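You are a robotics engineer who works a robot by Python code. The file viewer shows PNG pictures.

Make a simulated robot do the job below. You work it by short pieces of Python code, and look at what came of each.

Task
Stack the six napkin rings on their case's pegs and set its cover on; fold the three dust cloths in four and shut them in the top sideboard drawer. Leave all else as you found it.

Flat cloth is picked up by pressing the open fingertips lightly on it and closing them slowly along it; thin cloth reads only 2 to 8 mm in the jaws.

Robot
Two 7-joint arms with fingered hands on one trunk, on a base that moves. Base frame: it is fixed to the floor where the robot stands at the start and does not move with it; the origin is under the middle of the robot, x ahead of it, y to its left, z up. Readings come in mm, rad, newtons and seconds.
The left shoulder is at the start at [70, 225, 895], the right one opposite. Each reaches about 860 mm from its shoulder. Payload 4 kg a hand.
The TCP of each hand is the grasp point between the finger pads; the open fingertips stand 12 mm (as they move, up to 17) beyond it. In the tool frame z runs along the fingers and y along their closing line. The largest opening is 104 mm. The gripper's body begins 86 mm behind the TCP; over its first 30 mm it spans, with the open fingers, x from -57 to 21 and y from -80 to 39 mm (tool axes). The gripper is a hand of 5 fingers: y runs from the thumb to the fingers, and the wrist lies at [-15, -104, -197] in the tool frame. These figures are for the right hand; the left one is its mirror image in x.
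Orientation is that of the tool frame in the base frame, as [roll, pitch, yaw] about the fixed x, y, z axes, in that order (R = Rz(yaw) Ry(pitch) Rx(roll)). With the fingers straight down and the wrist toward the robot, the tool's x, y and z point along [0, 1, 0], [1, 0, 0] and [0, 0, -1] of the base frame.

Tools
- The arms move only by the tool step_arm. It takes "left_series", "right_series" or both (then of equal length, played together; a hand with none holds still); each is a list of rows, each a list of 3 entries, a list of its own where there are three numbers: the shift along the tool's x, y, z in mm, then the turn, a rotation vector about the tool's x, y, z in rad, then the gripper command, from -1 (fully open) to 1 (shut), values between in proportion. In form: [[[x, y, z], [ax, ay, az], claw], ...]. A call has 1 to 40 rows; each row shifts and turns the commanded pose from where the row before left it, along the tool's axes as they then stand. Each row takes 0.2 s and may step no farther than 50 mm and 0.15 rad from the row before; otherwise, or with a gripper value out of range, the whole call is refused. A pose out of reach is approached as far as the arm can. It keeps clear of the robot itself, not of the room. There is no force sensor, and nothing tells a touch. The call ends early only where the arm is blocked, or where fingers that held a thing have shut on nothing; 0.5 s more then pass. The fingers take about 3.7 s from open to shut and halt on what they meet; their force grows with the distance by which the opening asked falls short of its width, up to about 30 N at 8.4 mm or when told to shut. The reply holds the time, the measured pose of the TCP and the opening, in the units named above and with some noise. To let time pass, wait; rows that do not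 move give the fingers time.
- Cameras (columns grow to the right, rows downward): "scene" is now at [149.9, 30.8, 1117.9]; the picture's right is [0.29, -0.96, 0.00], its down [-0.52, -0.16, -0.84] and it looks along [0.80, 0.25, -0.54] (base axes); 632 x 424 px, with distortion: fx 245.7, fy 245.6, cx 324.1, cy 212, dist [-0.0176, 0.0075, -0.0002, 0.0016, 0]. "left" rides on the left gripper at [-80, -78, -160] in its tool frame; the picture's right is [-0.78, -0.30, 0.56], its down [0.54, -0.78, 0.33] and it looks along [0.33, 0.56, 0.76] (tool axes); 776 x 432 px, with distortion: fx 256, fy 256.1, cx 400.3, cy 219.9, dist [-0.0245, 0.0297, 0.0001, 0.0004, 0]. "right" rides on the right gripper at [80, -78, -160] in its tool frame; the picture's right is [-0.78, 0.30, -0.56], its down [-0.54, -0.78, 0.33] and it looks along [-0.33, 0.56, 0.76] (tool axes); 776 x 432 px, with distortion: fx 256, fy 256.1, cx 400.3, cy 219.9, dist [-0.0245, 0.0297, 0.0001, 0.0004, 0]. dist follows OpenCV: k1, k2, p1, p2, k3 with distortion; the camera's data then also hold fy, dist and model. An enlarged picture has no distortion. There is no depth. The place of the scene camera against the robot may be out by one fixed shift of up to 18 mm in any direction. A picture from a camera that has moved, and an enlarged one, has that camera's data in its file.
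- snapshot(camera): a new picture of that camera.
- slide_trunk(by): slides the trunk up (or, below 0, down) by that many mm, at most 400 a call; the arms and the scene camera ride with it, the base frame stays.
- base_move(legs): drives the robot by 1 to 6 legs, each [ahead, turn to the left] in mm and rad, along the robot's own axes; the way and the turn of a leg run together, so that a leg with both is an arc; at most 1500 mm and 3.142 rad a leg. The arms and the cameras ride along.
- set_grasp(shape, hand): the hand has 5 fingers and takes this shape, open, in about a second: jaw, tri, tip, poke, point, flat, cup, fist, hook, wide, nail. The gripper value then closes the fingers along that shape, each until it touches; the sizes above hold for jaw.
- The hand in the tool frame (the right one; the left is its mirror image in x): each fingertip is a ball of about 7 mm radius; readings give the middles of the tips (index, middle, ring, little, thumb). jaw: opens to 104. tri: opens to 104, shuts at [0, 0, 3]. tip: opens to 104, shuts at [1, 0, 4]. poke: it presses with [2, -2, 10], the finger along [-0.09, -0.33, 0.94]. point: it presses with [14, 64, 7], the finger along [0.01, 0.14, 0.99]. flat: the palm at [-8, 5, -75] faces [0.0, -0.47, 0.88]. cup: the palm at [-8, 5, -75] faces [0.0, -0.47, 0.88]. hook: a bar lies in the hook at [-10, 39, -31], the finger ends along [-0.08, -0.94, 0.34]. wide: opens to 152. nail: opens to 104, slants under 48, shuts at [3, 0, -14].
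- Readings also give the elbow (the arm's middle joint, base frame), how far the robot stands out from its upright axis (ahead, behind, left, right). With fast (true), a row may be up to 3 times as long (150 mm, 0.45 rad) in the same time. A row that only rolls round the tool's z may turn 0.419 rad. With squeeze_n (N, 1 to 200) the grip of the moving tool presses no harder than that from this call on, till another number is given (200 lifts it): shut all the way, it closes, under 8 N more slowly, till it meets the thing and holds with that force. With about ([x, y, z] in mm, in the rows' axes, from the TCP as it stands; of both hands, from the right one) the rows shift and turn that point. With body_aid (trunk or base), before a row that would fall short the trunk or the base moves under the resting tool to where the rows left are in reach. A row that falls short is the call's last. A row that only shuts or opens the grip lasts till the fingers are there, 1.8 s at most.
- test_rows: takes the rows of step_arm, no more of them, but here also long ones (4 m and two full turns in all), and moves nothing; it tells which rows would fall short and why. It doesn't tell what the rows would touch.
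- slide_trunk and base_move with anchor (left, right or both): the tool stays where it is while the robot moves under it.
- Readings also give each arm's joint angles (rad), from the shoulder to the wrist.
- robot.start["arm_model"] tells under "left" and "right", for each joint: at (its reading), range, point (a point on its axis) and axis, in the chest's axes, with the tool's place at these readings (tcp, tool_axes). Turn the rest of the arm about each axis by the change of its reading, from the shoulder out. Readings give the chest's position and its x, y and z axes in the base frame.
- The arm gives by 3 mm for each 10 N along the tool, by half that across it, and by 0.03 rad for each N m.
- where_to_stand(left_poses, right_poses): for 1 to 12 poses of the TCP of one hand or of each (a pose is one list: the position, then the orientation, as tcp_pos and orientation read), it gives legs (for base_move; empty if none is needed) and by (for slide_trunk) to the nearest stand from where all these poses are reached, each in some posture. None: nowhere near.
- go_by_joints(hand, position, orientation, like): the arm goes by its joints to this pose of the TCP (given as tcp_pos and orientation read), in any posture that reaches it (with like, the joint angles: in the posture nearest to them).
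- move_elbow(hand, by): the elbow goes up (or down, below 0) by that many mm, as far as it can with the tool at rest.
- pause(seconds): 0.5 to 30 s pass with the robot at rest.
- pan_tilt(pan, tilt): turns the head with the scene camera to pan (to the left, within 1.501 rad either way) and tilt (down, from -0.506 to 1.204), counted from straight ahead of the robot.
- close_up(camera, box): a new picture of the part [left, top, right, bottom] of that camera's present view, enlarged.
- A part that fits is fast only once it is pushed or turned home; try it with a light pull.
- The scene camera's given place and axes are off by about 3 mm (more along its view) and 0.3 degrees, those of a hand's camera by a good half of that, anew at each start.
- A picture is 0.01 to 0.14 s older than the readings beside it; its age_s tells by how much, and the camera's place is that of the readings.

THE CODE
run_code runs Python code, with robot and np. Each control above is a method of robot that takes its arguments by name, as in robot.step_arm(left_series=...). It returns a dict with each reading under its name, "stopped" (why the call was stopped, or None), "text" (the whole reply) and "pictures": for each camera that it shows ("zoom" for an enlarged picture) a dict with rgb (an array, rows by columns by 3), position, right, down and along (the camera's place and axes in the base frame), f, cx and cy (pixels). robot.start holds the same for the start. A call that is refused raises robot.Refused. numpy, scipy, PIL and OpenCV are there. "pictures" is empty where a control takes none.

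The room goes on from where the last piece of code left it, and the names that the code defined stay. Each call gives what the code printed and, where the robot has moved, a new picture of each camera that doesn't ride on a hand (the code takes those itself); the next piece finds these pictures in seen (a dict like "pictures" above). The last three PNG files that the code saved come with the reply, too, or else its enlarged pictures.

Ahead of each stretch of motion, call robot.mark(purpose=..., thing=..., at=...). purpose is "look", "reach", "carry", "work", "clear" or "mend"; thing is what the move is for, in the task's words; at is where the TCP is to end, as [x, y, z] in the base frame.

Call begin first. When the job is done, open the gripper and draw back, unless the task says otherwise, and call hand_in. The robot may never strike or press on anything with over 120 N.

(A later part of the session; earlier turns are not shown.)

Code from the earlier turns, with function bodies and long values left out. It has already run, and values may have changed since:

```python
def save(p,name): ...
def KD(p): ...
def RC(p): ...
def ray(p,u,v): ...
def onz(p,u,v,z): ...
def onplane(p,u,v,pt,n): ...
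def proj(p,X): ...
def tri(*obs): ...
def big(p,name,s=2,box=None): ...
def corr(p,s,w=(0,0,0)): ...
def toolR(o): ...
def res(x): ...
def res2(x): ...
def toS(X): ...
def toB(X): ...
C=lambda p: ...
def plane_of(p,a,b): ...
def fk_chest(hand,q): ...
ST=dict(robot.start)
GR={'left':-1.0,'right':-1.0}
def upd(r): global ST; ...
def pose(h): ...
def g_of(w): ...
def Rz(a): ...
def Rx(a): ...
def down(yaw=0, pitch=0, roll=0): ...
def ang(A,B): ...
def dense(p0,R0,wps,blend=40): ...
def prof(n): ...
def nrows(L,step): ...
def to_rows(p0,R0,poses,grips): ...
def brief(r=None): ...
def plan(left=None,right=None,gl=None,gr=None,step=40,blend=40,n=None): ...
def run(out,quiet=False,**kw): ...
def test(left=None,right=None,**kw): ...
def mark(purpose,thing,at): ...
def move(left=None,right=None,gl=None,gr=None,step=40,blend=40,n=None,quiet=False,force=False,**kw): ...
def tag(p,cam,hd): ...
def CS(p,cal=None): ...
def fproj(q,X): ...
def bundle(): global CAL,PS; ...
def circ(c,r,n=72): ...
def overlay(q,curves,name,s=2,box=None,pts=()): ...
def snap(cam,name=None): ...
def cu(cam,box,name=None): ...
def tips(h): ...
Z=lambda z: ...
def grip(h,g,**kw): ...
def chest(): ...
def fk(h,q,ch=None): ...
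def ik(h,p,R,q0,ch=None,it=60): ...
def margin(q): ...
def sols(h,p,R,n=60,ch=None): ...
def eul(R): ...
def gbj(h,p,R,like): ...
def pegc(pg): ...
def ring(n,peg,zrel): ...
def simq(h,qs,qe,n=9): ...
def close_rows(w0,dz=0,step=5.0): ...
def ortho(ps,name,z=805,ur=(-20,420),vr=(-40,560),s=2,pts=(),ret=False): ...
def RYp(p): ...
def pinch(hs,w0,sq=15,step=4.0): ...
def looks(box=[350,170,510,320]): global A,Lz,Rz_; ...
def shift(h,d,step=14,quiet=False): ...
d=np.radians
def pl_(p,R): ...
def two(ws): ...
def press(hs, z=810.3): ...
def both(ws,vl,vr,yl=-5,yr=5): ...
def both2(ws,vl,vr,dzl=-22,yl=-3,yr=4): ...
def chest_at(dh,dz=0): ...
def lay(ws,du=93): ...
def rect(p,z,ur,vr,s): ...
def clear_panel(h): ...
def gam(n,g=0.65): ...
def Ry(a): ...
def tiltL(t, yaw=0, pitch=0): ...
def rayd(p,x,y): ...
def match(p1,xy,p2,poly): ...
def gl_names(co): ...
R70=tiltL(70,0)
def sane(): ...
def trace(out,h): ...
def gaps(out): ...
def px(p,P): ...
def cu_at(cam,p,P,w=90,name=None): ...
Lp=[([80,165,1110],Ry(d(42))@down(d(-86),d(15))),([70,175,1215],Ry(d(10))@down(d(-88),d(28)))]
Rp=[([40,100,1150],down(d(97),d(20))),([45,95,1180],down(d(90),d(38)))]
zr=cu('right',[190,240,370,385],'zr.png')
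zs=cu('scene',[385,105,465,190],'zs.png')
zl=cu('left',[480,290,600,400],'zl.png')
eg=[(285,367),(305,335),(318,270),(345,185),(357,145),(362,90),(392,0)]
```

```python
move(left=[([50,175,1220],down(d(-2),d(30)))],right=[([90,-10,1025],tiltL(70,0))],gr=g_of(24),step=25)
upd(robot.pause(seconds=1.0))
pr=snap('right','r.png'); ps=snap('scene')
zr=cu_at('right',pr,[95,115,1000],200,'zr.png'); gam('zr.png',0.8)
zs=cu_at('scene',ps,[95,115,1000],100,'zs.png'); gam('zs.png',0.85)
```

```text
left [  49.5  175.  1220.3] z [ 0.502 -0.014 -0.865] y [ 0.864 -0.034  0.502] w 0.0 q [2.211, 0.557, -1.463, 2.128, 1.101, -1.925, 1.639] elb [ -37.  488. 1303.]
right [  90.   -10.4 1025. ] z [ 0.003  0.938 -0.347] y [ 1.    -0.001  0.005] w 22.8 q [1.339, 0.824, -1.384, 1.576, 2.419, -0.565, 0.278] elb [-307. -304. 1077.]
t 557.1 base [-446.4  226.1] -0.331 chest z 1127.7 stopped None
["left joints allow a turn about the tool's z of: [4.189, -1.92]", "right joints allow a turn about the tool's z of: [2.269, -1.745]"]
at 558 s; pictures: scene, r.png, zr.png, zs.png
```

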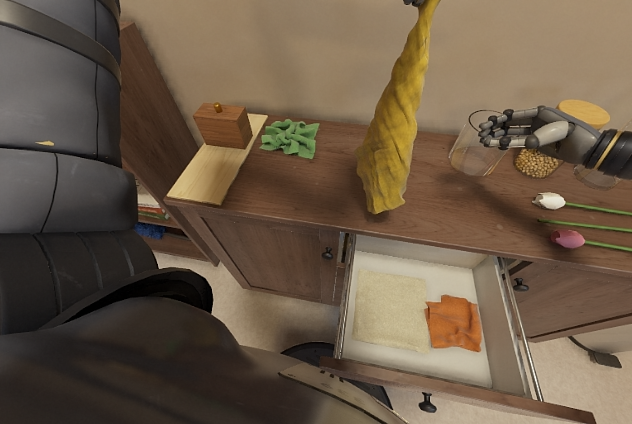

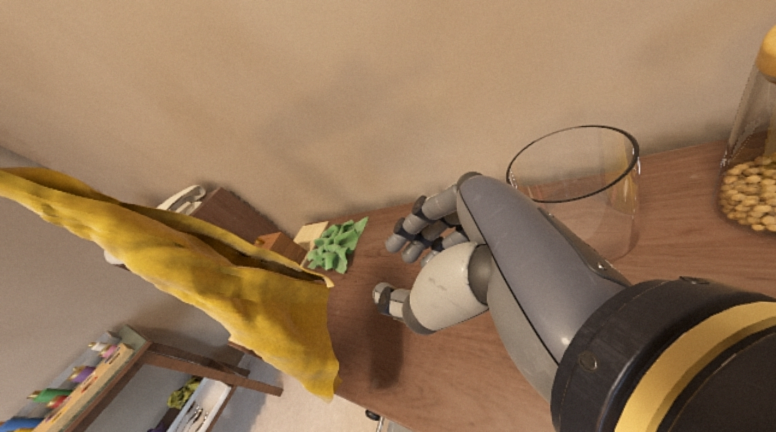

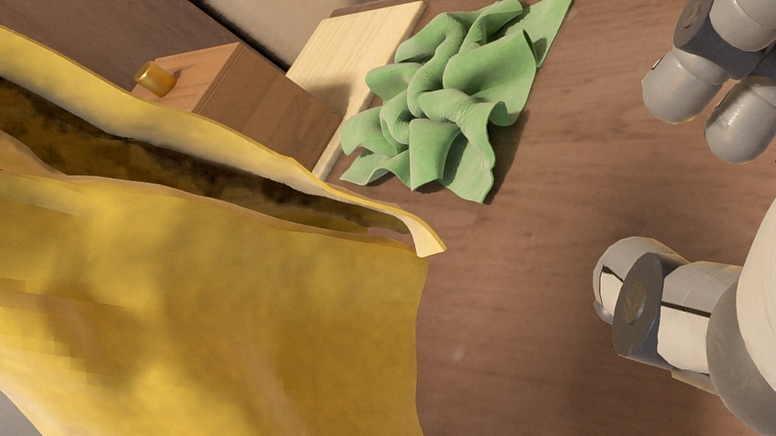

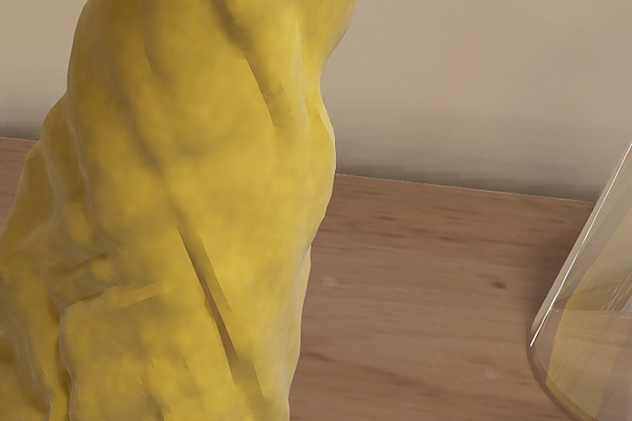

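```python
c_,dv_=rayd(zr,445,249); print([ (c_+dv_*t).round() for t in (290,310,330,350)])
pl=snap('left','l.png')
zl=cu_at('left',pl,[100,125,990],160,'zl.png')
zs=cu('scene',[345,60,455,220],'zs.png')
```

```text
[array([ 90.,  95., 993.]), array([ 96., 111., 981.]), array([101., 127., 970.]), array([106., 142., 959.])]
at 558 s; pictures: l.png, zl.png, zs.png
```

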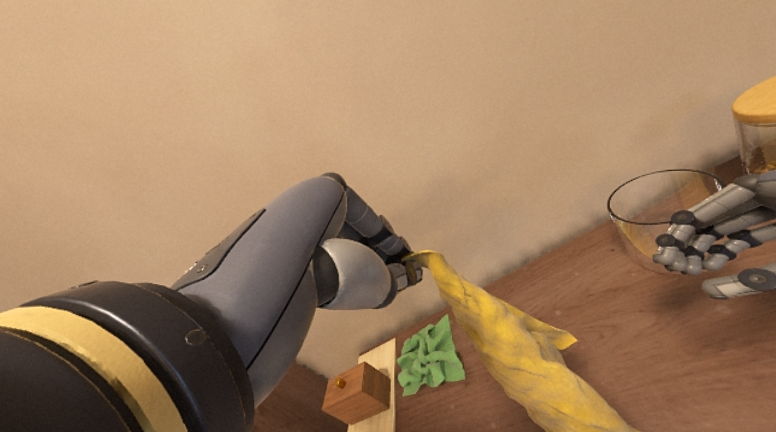

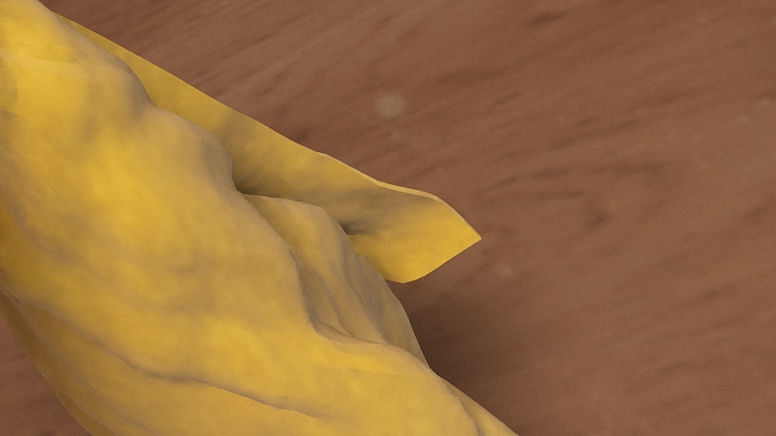

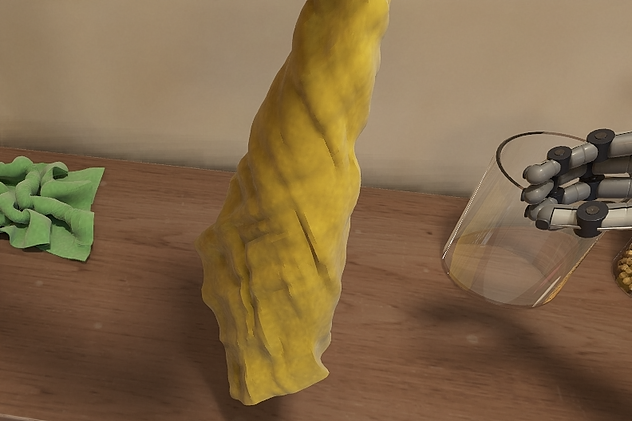

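```python
print('corner',tri((CS(zl),481,238),(CS(zr),445,249)))
print('low',tri((CS(zl),405,282),(CS(zr),418,256)))
eg=[(445,249),(415,212),(340,190),(300,165),(200,115),(100,72),(0,28)]
for xy in ((440,198),(380,182),(320,153),(200,90)): print(xy,match(zl,xy,zr,eg))
print('near flap',match(zl,(325,210),zr,[(428,258),(415,330),(420,436)]), match(zl,(325,210),zr,[(428,258),(330,235),(200,195),(60,175)]))
```

```text
corner (array([ 94.399, 110.2  , 981.385]), [1.2, 1.2])
low (array([ 95.246, 131.151, 974.703]), [0.9, 0.9])
(440, 198) (array([ 99.1, 112.5, 991.9]), 0.0, array([422., 221.]))
(380, 182) (array([  98. ,  121.3, 1008.3]), 0.0, array([362., 196.]))
(320, 153) (array([  97.5,  128. , 1027.8]), 0.0, array([296., 163.]))
(200, 90) (array([  94.6,  139.5, 1068.6]), 0.0, array([146.,  92.]))
near flap (array([107.5, 137.7, 973.2]), 10.2, array([428., 258.])) (array([  80.4,  132.6, 1034.9]), 0.1, array([232., 205.]))
at 558 s; pictures: none, as the robot has not moved
```

```python
g3=np.array([99,120,990.])
move(right=[(g3-R70[:,2]*45,R70),(g3,R70)],gr=g_of(22),step=22)
zr=cu('right',[280,200,460,360],'zr.png'); gam('zr.png',0.8)
pl=snap('left'); zl=cu_at('left',pl,[100,125,990],120,'zl.png')
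```

```text
left [  49.5  175.  1220.3] z [ 0.5   -0.014 -0.866] y [ 0.865 -0.034  0.5  ] w 0.0 q [2.211, 0.557, -1.461, 2.128, 1.1, -1.925, 1.637] elb [ -37.  488. 1303.]
right [ 98.4 121.  990.8] z [-0.003  0.941 -0.337] y [ 1.     0.001 -0.005] w 22.0 q [1.442, 0.602, -1.651, 1.67, 2.257, -0.199, 0.525] elb [-243. -264. 1090.]
t 560.2 base [-446.4  226.1] -0.331 chest z 1128.0 stopped None
["right joints allow a turn about the tool's z of: [2.618, -2.094]"]
at 560 s; pictures: scene, zr.png, zl.png
```

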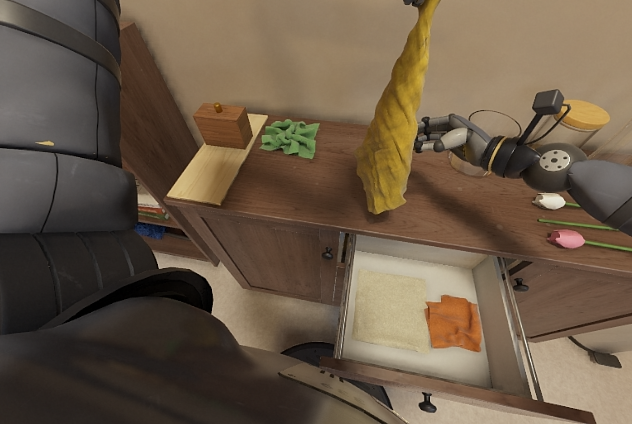

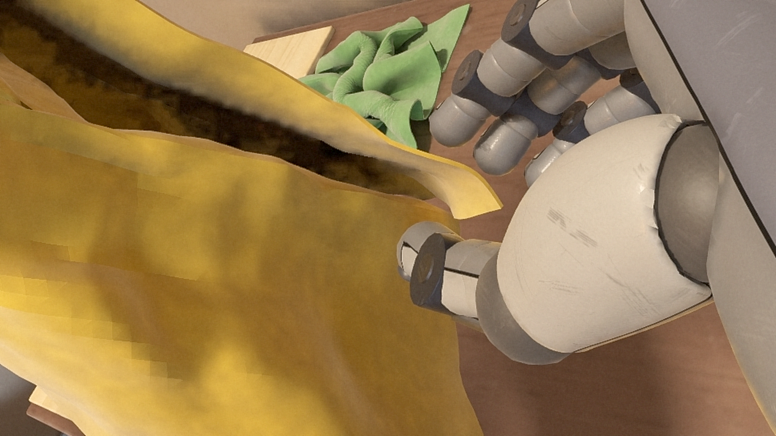

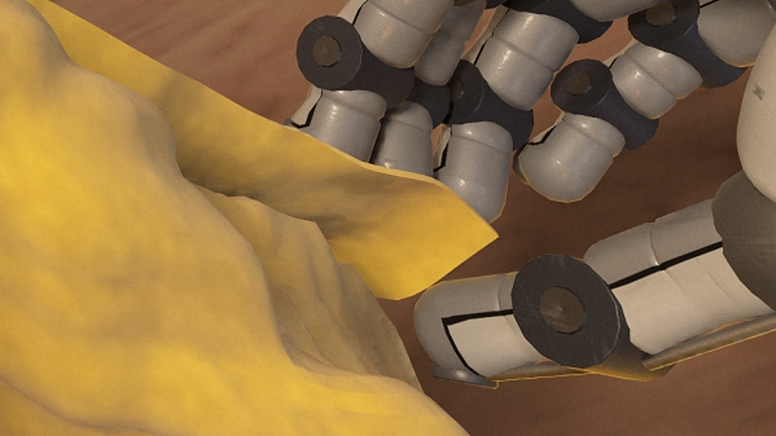

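```python
run({'right_series':[[[0,-2,2],[0,0,0],g_of(14)],[[0,0,2],[0,0,0],g_of(14)],[[0,0,0],[0,0,0],1.0]]},squeeze_n=16)
GR['right']=1.0
print(ST['right_width'],ST['right_fingertips'], np.linalg.norm(pose('left')[0]-pose('right')[0]))
zr=cu('right',[280,200,460,360],'zr.png'); gam('zr.png',0.8)
zl=cu_at('left',pl,[100,125,990],120,'zl.png')
Lp=[([110,215,1190],down(d(-4),d(27))),([200,250,1150],down(d(-6),d(24))),([280,265,1120],down(d(-6),d(22)))]
Rp=[([130,60,1035],tiltL(52,2,4)),([205,32,1085],tiltL(25,4,13)),([280,25,1120],down(d(6),d(22)))]
gaps(plan(left=Lp,right=Rp,step=30)); test(left=Lp,right=Rp,step=30)
```

```text
left [  49.6  174.9 1220.2] z [ 0.5   -0.014 -0.866] y [ 0.865 -0.034  0.5  ] w 0.0 q [2.211, 0.559, -1.461, 2.128, 1.1, -1.925, 1.637] elb [ -37.  488. 1303.]
right [ 96.6 124.3 990. ] z [-0.003  0.941 -0.337] y [ 1.     0.001 -0.005] w 0.0 q [1.45, 0.599, -1.667, 1.679, 2.251, -0.182, 0.536] elb [-243. -263. 1092.]
t 562.4 base [-446.4  226.1] -0.331 chest z 1128.0 stopped None
["right joints allow a turn about the tool's z of: [2.618, -2.094]"]
0.0 [[4.0, 5.6, 5.1], [-11.9, 0.4, 5.3], [-28.2, 0.4, 0.3], [-43.0, 1.0, -12.1], [-0.2, -6.4, 4.5]] 240.362517876644
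tcp gap [236. 227. 220. 218. 217. 217. 216. 218. 221. 224. 227. 229. 232. 235. 238. 240.]
cam gap [247. 233. 219. 209. 199. 188. 176. 166. 158. 149. 141. 132. 123. 116. 110. 109.]
16 every row is in reach
left fingertips at the last pose, as now bent (base frame): [[681.0, 575.0, 1117.0], [664.0, 578.0, 1116.0], [658.0, 594.0, 1120.0], [648.0, 606.0, 1131.0], [671.0, 569.0, 1116.0]]
right fingertips at the last pose, as now bent (base frame): [[812.0, 382.0, 1117.0], [819.0, 367.0, 1116.0], [828.0, 353.0, 1120.0], [835.0, 340.0, 1131.0], [808.0, 370.0, 1114.0]]
at 565 s; pictures: scene, zr.png, zl.png
```

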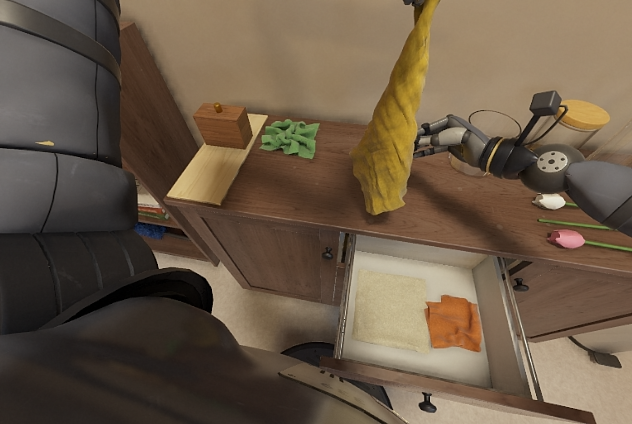

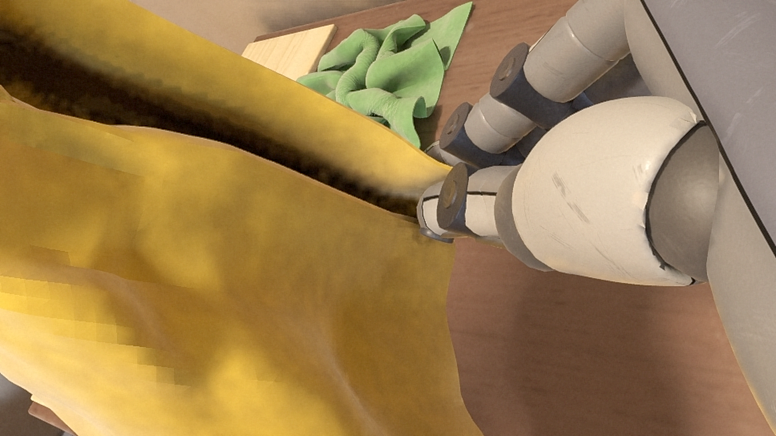

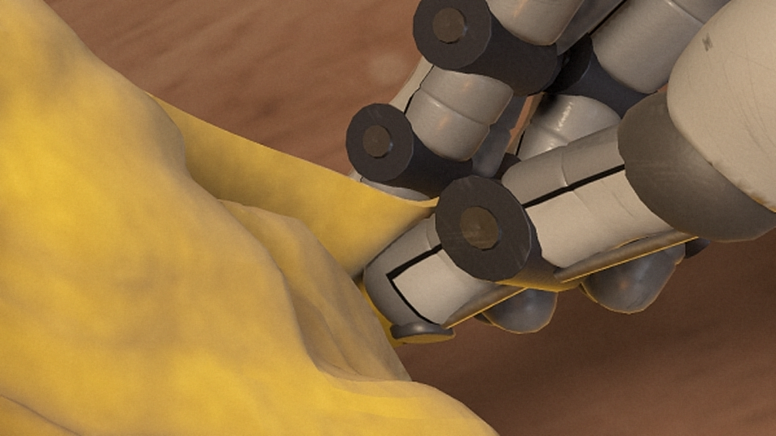

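```python
mark('work','yellow dust cloth',[280,145,1120])
Lp[-1]=([280,263,1120],down(d(-6),d(22))); Rp[-1]=([280,27,1120],down(d(6),d(22)))
move(left=Lp,right=Rp,step=30)
print(ST['left_width'],ST['right_width'])
zs=cu('scene',[290,0,530,200],'zs.png')
pl=snap('left','l.png'); pr=snap('right','r.png')
```

```text
left [ 280.6  262.7 1119.8] z [ 0.378 -0.046 -0.925] y [ 0.92  -0.096  0.381] w 0.0 q [1.965, 0.864, -1.7, 1.691, 0.92, -1.211, 1.171] elb [ -28.  570. 1214.]
right [ 279.7   27.9 1119.1] z [ 0.371  0.042 -0.928] y [0.923 0.097 0.373] w 0.0 q [2.051, 0.096, -2.053, 1.002, 1.663, -0.567, 0.642] elb [-176. -121. 1272.]
t 568.3 base [-446.4  226.1] -0.331 chest z 1127.8 stopped None
["left joints allow a turn about the tool's z of: [2.269, -2.269]", "right joints allow a turn about the tool's z of: [1.047, -0.873]"]
0.0 0.0
at 571 s; pictures: scene, zs.png, l.png, r.png
```

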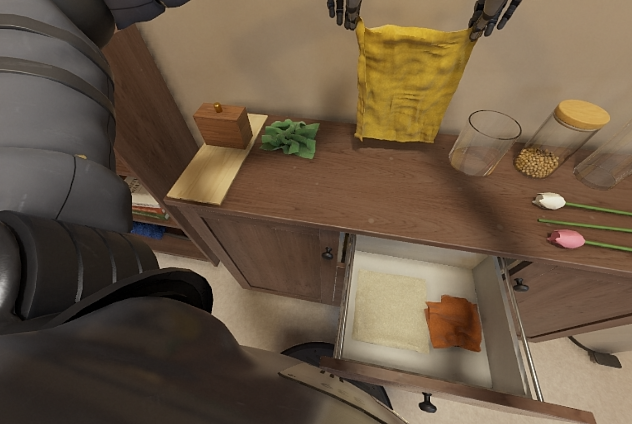

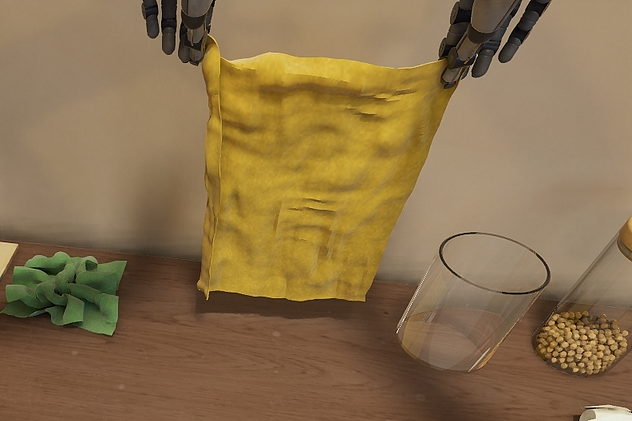

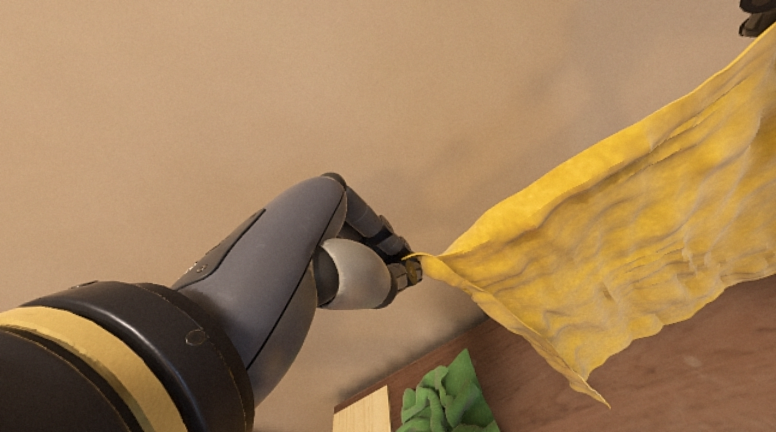

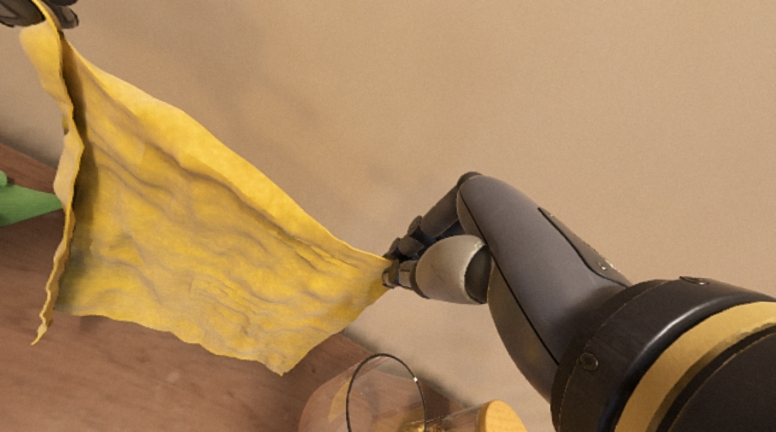

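```python
move(left=[([280,268,1100],down(d(-50),d(25)))],right=[([280,30,1100],down(d(6),d(22)))],step=25)
print(ST['left_width'],ST['right_width'])
zs=cu('scene',[290,0,530,200],'zs.png')
pl=snap('left','l.png'); pr=snap('right','r.png')
```

```text
left [ 280.   268.2 1100.1] z [ 0.268 -0.317 -0.91 ] y [ 0.587 -0.695  0.415] w 0.0 q [1.799, 1.044, -1.564, 1.497, 1.77, -0.712, -0.108] elb [ -49.  615. 1169.]
right [ 280.7   29.9 1101. ] z [ 0.373  0.035 -0.927] y [0.922 0.1   0.374] w 0.0 q [2.014, 0.101, -2.032, 1.023, 1.564, -0.564, 0.703] elb [-173. -125. 1261.]
t 575.1 base [-446.4  226.1] -0.331 chest z 1127.7 stopped None
["left joints allow a turn about the tool's z of: [1.571, -3.142]", "right joints allow a turn about the tool's z of: [1.222, -0.873]"]
0.0 0.0
at 575 s; pictures: scene, zs.png, l.png, r.png
```

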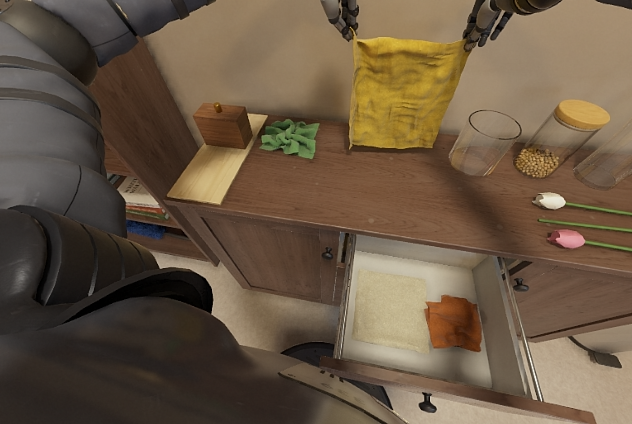

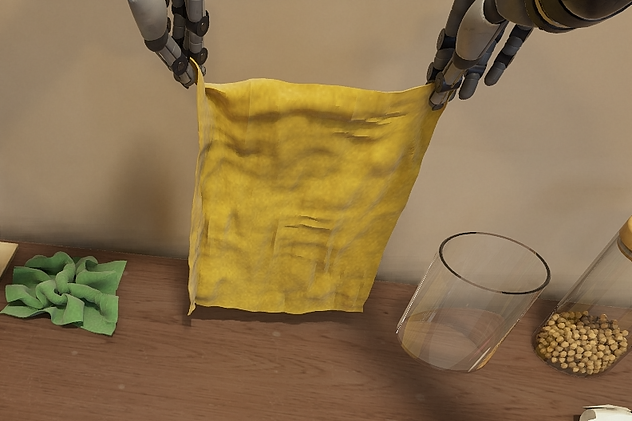

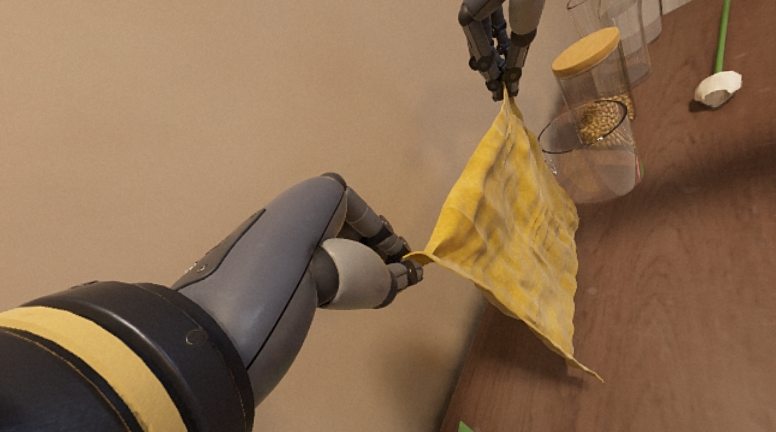

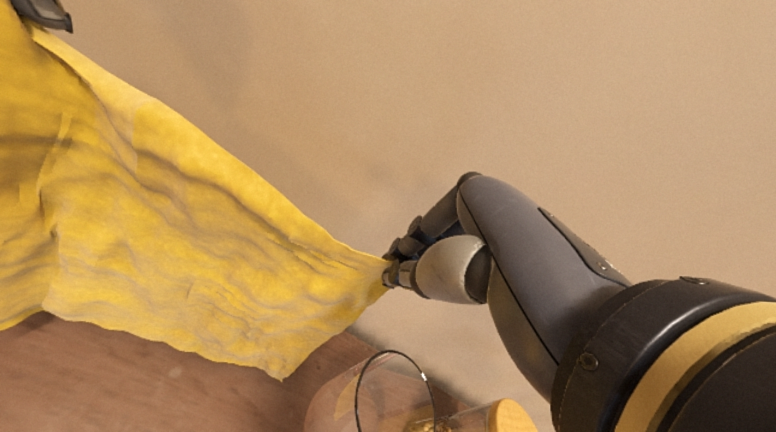

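```python
def pair(ws,gap=238,yl=-50,yr=7):
    return dict(left=[([u,v,z],down(d(yl),d(p))) for u,v,z,p in ws],right=[([u,v-gap,z],down(d(yr),d(p))) for u,v,z,p in ws])
W=pair([(285,292,1088,22),(262,280,1066,19),(200,245,1010,11),(60,240,992,-4),(2,243,932,-10)])
test(step=30,**W)
move(step=30,**W)
print(ST['left_width'],ST['right_width'])
pl=snap('left'); pr=snap('right')
zs=cu('scene',[290,100,500,260],'zs.png')
ortho([pl,pr],'o.png',z=803,ur=(-30,300),vr=(-50,320),s=2)
```

```text
15 every row is in reach
left fingertips at the last pose, as now bent (base frame): [[464.0, 388.0, 924.0], [455.0, 402.0, 930.0], [463.0, 418.0, 931.0], [471.0, 432.0, 943.0], [453.0, 390.0, 929.0]]
right fingertips at the last pose, as now bent (base frame): [[595.0, 204.0, 925.0], [603.0, 189.0, 926.0], [613.0, 177.0, 931.0], [626.0, 168.0, 942.0], [592.0, 192.0, 928.0]]
left [  1.1 243.1 931.7] z [-0.111  0.129 -0.985] y [ 0.628 -0.759 -0.17 ] w 0.0 q [1.868, 1.037, -1.841, 2.307, 1.34, -1.107, 0.796] elb [ -50.  615. 1176.]
right [  1.9   5.1 930.2] z [-0.169 -0.018 -0.985] y [ 0.979  0.114 -0.17 ] w 0.0 q [2.101, 0.497, -2.157, 1.967, 1.456, -0.841, 1.063] elb [-252. -233. 1268.]
t 578.9 base [-446.4  226.1] -0.331 chest z 1127.1 stopped None
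["left joints allow a turn about the tool's z of: [3.665, -2.618]", "right joints allow a turn about the tool's z of: [2.618, -3.316]"]
0.0 0.0
at 579 s; pictures: scene, zs.png, o.png
```

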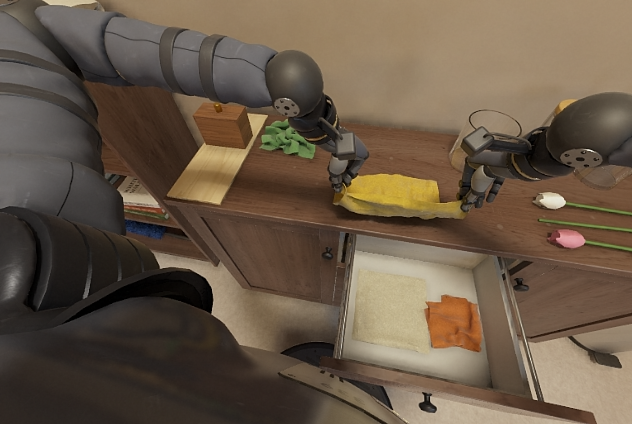

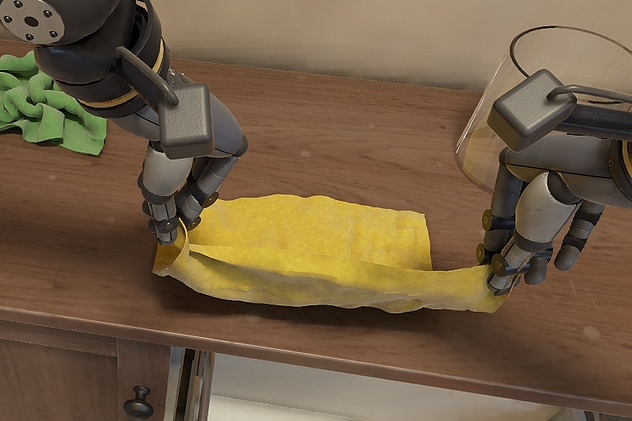

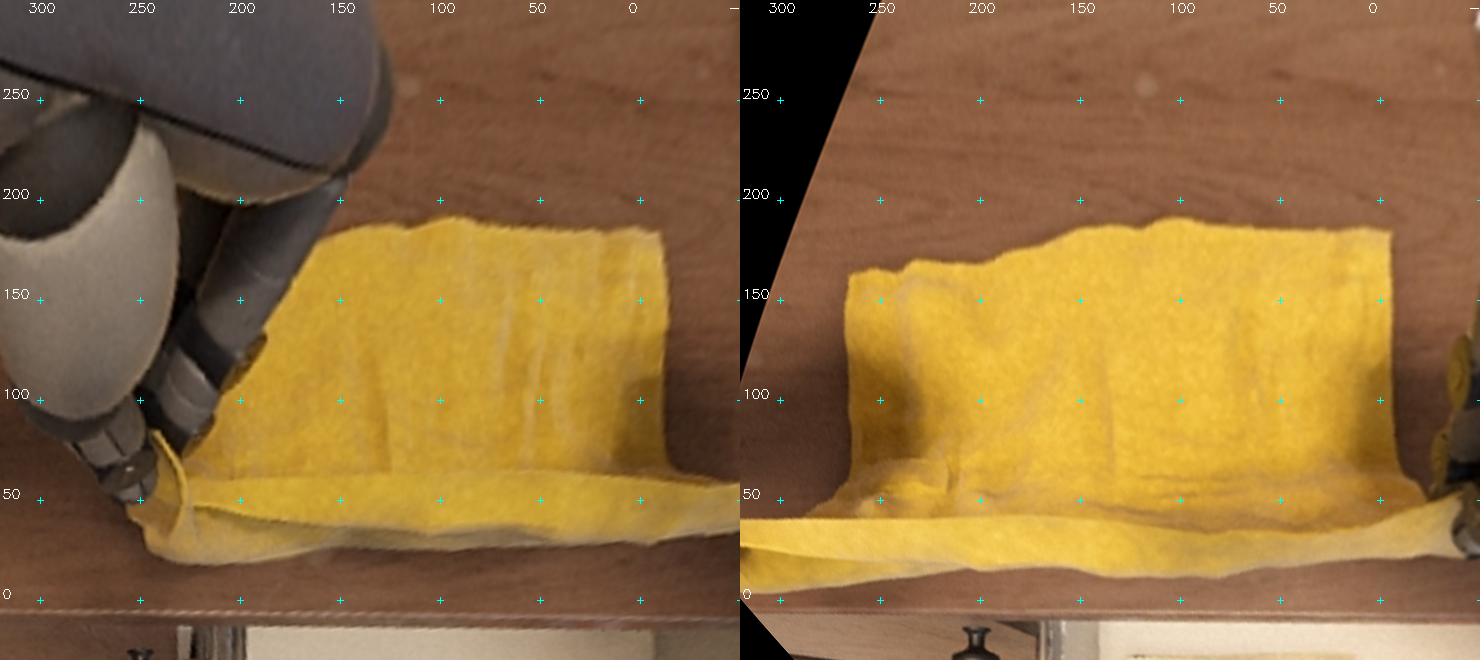

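```python
move(left=[([-10,243,926],down(d(-40),d(-12)))],right=[([-27,5,926],down(d(7),d(-12)))],step=14)
pl=snap('left'); pr=snap('right')
ortho([pl,pr],'o.png',z=803,ur=(-30,240),vr=(-50,320),s=2)
```

```text
left [ -9.5 243.1 926. ] z [-0.157  0.137 -0.978] y [ 0.754 -0.624 -0.208] w 0.0 q [1.862, 0.984, -1.843, 2.342, 1.283, -1.213, 1.065] elb [ -39.  601. 1179.]
right [-26.2   5.4 926.4] z [-0.206 -0.026 -0.978] y [ 0.971  0.121 -0.208] w 0.0 q [2.129, 0.522, -2.175, 2.044, 1.468, -0.855, 1.084] elb [-261. -237. 1273.]
t 580.5 base [-446.4  226.1] -0.331 chest z 1127.2 stopped None
["left joints allow a turn about the tool's z of: [3.84, -2.443]", "right joints allow a turn about the tool's z of: [2.618, -3.491]"]
at 581 s; pictures: scene, o.png
```

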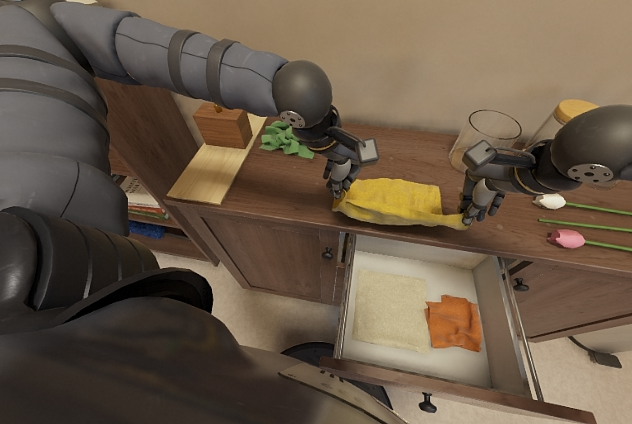

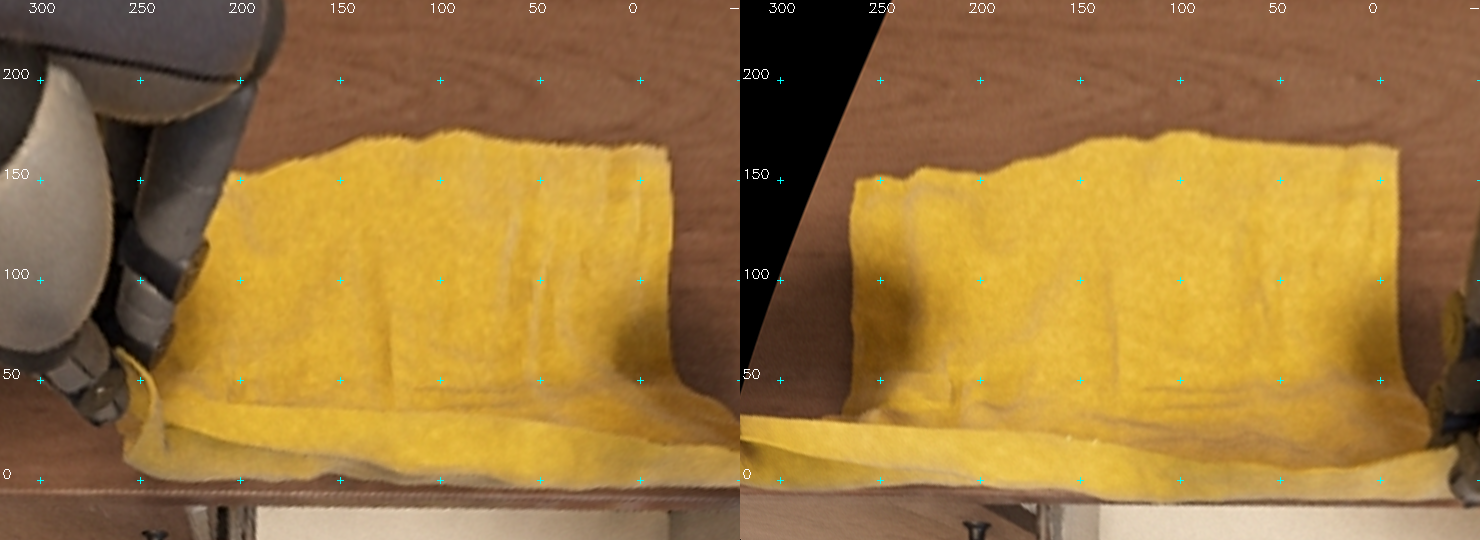

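```python
Lp=[([45,245,920],down(d(-28),d(-4))),([108,247,878],down(d(-15),d(8))),([143,249,826],down(d(-8),d(15)))]
Rp=[([40,6,922],down(d(7),d(-12))),([115,7,880],down(d(6),d(-12))),([155,7,826],down(d(5),d(-10)))]
test(left=Lp,right=Rp,step=22)
move(left=Lp,right=Rp,step=22)
pl=snap('left'); pr=snap('right')
zs=cu('scene',[300,130,480,260],'zs.png')
zl=cu('left',[330,190,560,380],'zl.png')
ortho([pl,pr],'o.png',z=808,ur=(-30,250),vr=(-50,310),s=2)
```

```text
13 every row is in reach
left fingertips at the last pose, as now bent (base frame): [[578.0, 481.0, 822.0], [561.0, 485.0, 822.0], [556.0, 502.0, 825.0], [547.0, 515.0, 837.0], [568.0, 475.0, 822.0]]
right fingertips at the last pose, as now bent (base frame): [[719.0, 294.0, 820.0], [725.0, 278.0, 821.0], [736.0, 266.0, 826.0], [748.0, 257.0, 838.0], [715.0, 283.0, 823.0]]
left [142.4 248.7 825.5] z [ 0.253 -0.037 -0.967] y [ 0.957 -0.138  0.256] w 0.0 q [1.491, 0.892, -1.958, 2.089, 0.33, -1.257, 1.787] elb [ -19.  573. 1104.]
right [153.9   8.2 826.7] z [-0.178 -0.014 -0.984] y [ 0.979  0.094 -0.179] w 0.0 q [1.655, 0.206, -2.021, 1.213, 1.503, -0.808, 0.688] elb [-161. -165. 1148.]
t 583.6 base [-446.4  226.1] -0.331 chest z 1129.4 stopped None
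["left joints allow a turn about the tool's z of: [1.047, -1.571]", "right joints allow a turn about the tool's z of: [1.396, -1.047]"]
at 584 s; pictures: scene, zs.png, zl.png, o.png
```

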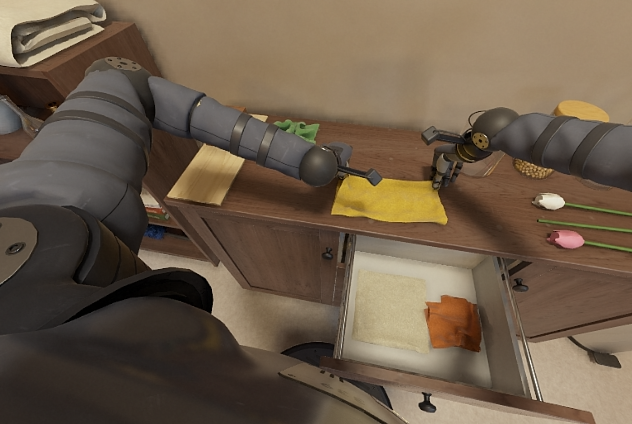

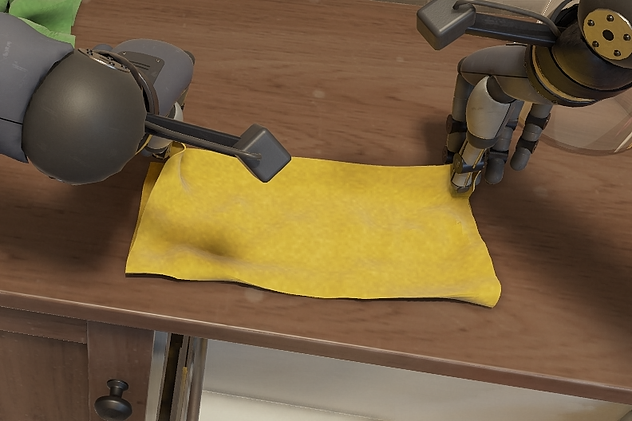

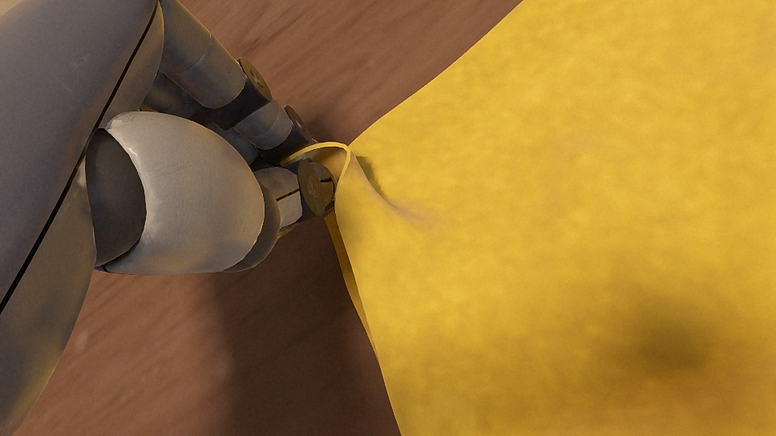

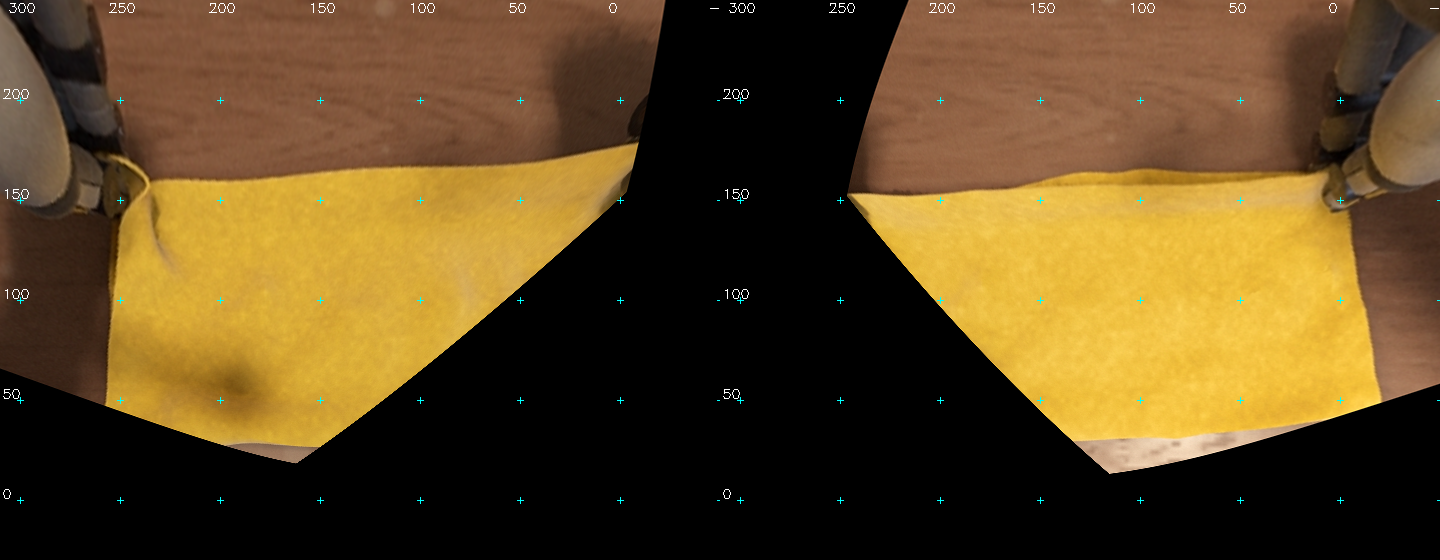

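```python
move(left=[([143,250,820],down(d(-8),d(15)))],right=[([155,6,819],down(d(5),d(-10)))],step=10,quiet=True)
mark('clear','yellow dust cloth',[110,130,895])
run({'left_series':[[[0,0,0],[0,0,0],g_of(18)]],'right_series':[[[0,0,0],[0,0,0],g_of(18)]]},quiet=True)
GR['left']=g_of(18);GR['right']=g_of(18)
move(left=[([148,278,830],down(d(-8),d(15))),([140,280,865],down(d(-15),d(8))),([100,250,898],down(d(-40),d(0.8)))],
     right=[([160,-12,835],down(d(5),d(-8))),([155,-10,868],down(d(15),d(-3))),([145,20,898],down(d(40),d(0.8)))],step=25)
pl=snap('left'); pr=snap('right')
zs=cu('scene',[300,130,480,260],'zs.png')
ortho([pl,pr],'o.png',z=806,ur=(-10,220),vr=(-50,310),s=2)
```

```text
left [ 99.7 250.  898.9] z [ 0.01  -0.012 -1.   ] y [ 0.765 -0.644  0.016] w 19.4 q [1.813, 1.07, -1.97, 2.128, 1.058, -0.871, 0.906] elb [ -53.  623. 1162.]
right [145.4  20.6 897.9] z [ 0.014  0.011 -1.   ] y [0.769 0.639 0.018] w 18.6 q [1.635, 0.389, -1.785, 1.33, 1.766, -0.744, -0.145] elb [-194. -215. 1143.]
t 588.5 base [-446.4  226.1] -0.331 chest z 1127.2 stopped None
["left joints allow a turn about the tool's z of: [3.491, -2.269]", "right joints allow a turn about the tool's z of: [2.618, -1.047]"]
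at 589 s; pictures: scene, zs.png, o.png
```

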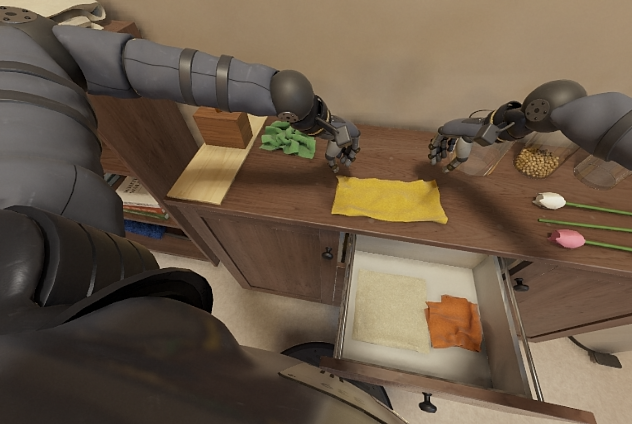

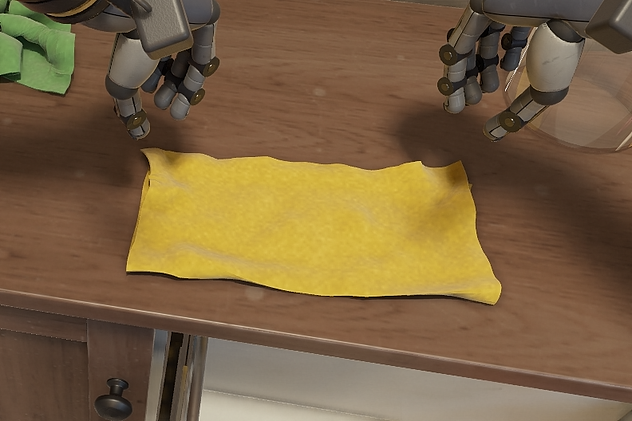

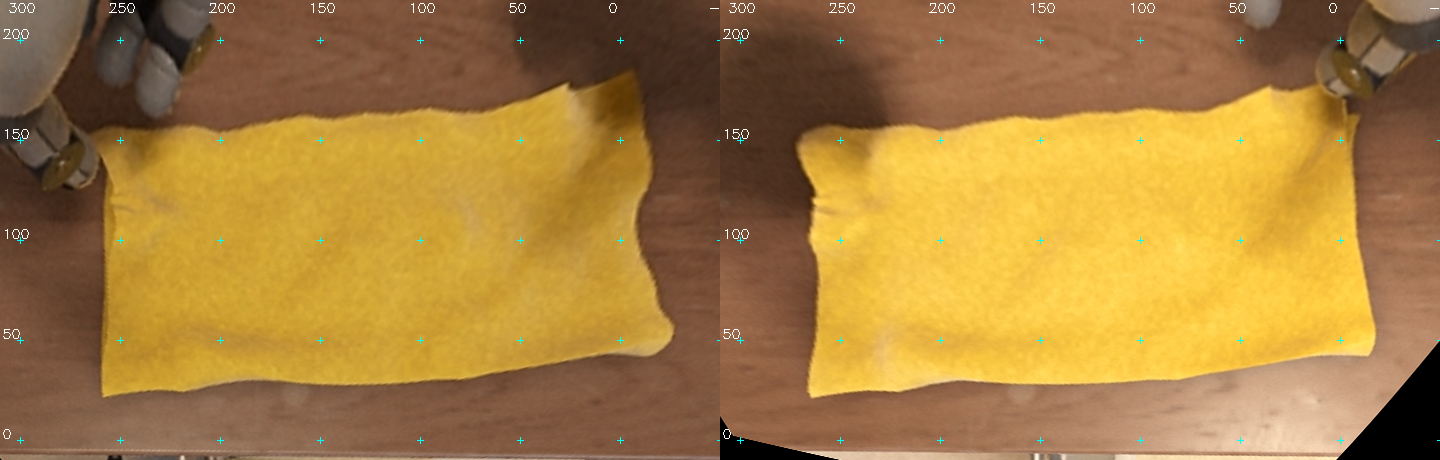

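```python
sane()
mark('reach','yellow dust cloth',[90,132,811])
RLm=down(d(-86),d(0.8)); RRm=down(d(94),d(0.8))
Lp=[([52,222,888],down(d(-76),d(0.8))),([38,175,866],RLm),([42,129,842],RLm)]
Rp=[([148,48,888],down(d(82),d(0.8))),([141,92,866],RRm),([137,135,842],RRm)]
test(left=Lp+[([42,129,811],RLm)],right=Rp+[([137,135,811],RRm)],gl=g_of(76),gr=g_of(76),step=30)
move(left=Lp,right=Rp,gl=g_of(76),gr=g_of(76),step=30)
print(tips('left'),tips('right'))
pl=snap('left','l.png'); pr=snap('right','r.png')
```

```text
15 every row is in reach
left fingertips at the last pose, as now bent (base frame): [[561.0, 306.0, 806.0], [574.0, 317.0, 806.0], [587.0, 326.0, 810.0], [600.0, 334.0, 822.0], [545.0, 335.0, 807.0]]
right fingertips at the last pose, as now bent (base frame): [[614.0, 389.0, 808.0], [627.0, 400.0, 808.0], [640.0, 412.0, 812.0], [651.0, 422.0, 824.0], [640.0, 367.0, 808.0]]
left [ 41.5 128.9 841.2] z [-0.003 -0.014 -1.   ] y [ 0.072 -0.997  0.014] w 75.2 q [1.688, 0.721, -2.011, 1.887, 1.566, -0.539, -0.031] elb [   4.  523. 1150.]
right [136.2 134.7 842.7] z [-0.006  0.015 -1.   ] y [-0.071  0.997  0.016] w 76.0 q [1.408, -0.089, -1.557, 0.627, 2.107, -1.29, -1.384] elb [-133.  -70. 1076.]
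t 591.8 base [-446.4  226.1] -0.331 chest z 1128.4 stopped None
["left joints allow a turn about the tool's z of: [1.396, 0.0]", "right joints allow a turn about the tool's z of: [0.873, -0.175]"]
[[ 39.199  83.686 838.433]
 [ 55.55   84.958 838.366]
 [ 72.239  84.497 841.822]
 [ 87.704  84.886 855.171]
 [ 38.697 174.579 837.576]] [[126.694 179.019 839.731]
 [143.203 180.812 838.657]
 [160.94  182.695 843.878]
 [175.94  184.159 857.011]
 [139.603  89.216 838.587]]
at 592 s; pictures: scene, l.png, r.png
```

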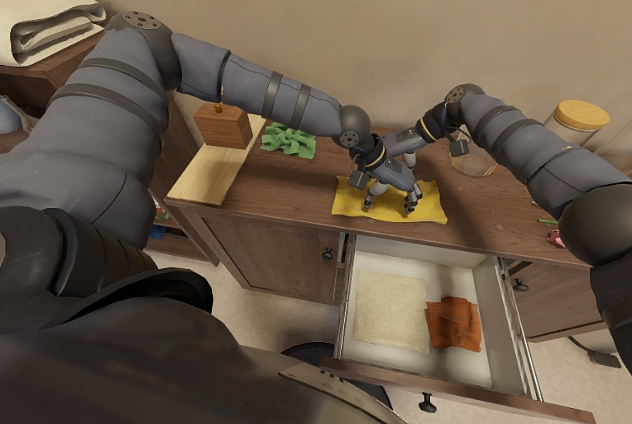

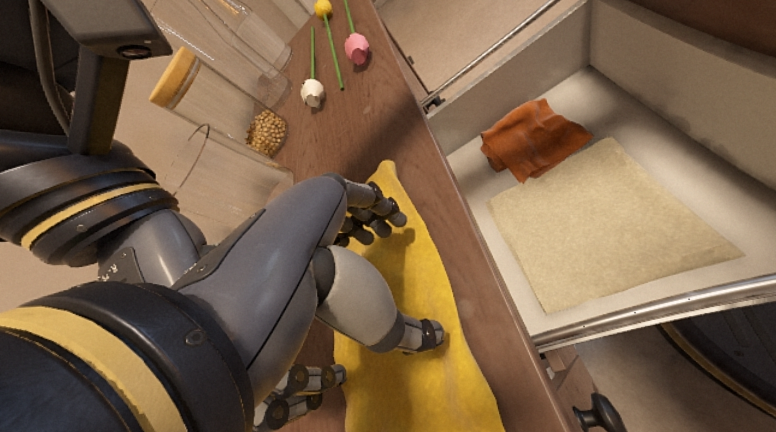

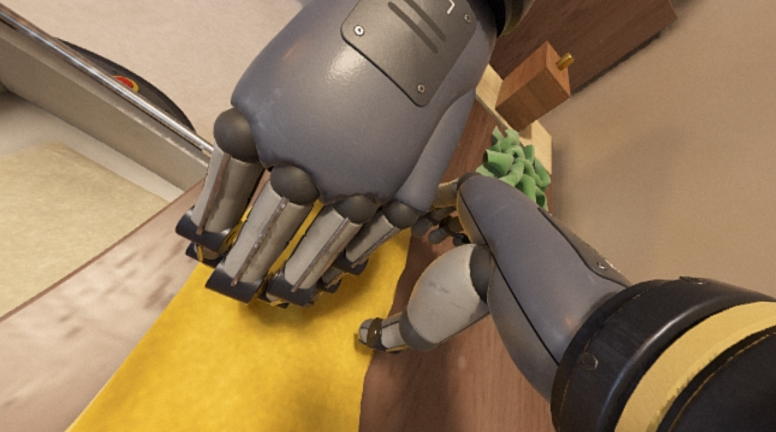

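```python
move(left=[([43,129,820],RLm)],right=[([137,135,820],RRm)],step=14,quiet=True)
move(left=[([43,129,811],RLm)],right=[([137,135,811],RRm)],step=8)
zs0=cu('scene',[320,155,460,245])
pinch(['left','right'],76,sq=16)
pl=snap('left'); pr=snap('right')
zl=cu('left',[280,140,560,432],'zl.png')
zs=cu('scene',[320,155,460,245],'zs.png')
ortho([zs0,zs],'o.png',z=806,ur=(-10,220),vr=(-50,310),s=2)
```

```text
left [ 42.9 128.8 812.9] z [ 0.008 -0.012 -1.   ] y [ 0.069 -0.998  0.013] w 75.2 q [1.628, 0.703, -2.028, 1.857, 1.492, -0.497, -0.012] elb [   7.  517. 1135.]
right [137.1 135.9 813.7] z [-0.003  0.019 -1.   ] y [-0.069  0.997  0.02 ] w 76.0 q [1.356, -0.126, -1.546, 0.546, 2.084, -1.279, -1.443] elb [-134.  -57. 1060.]
t 593.5 base [-446.4  226.1] -0.331 chest z 1128.5 stopped None
["left joints allow a turn about the tool's z of: [0.0, 0.0]", "right joints allow a turn about the tool's z of: [0.873, 0.0]"]
left [ 42.6 129.3 812.2] w 11.8 [[-6.1, 10.8, 3.2], [11.2, 12.0, 2.3], [27.2, 10.1, -0.3], [42.2, 12.5, -12.0], [-1.1, -4.1, 0.1]]
right [136.8 136.3 813.1] w 12.9 [[5.9, 12.3, 3.0], [-10.8, 13.7, 2.6], [-28.0, 9.9, 0.9], [-43.2, 12.4, -11.9], [0.9, -3.6, -0.2]]
at 601 s; pictures: scene, zl.png, zs.png, o.png
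```

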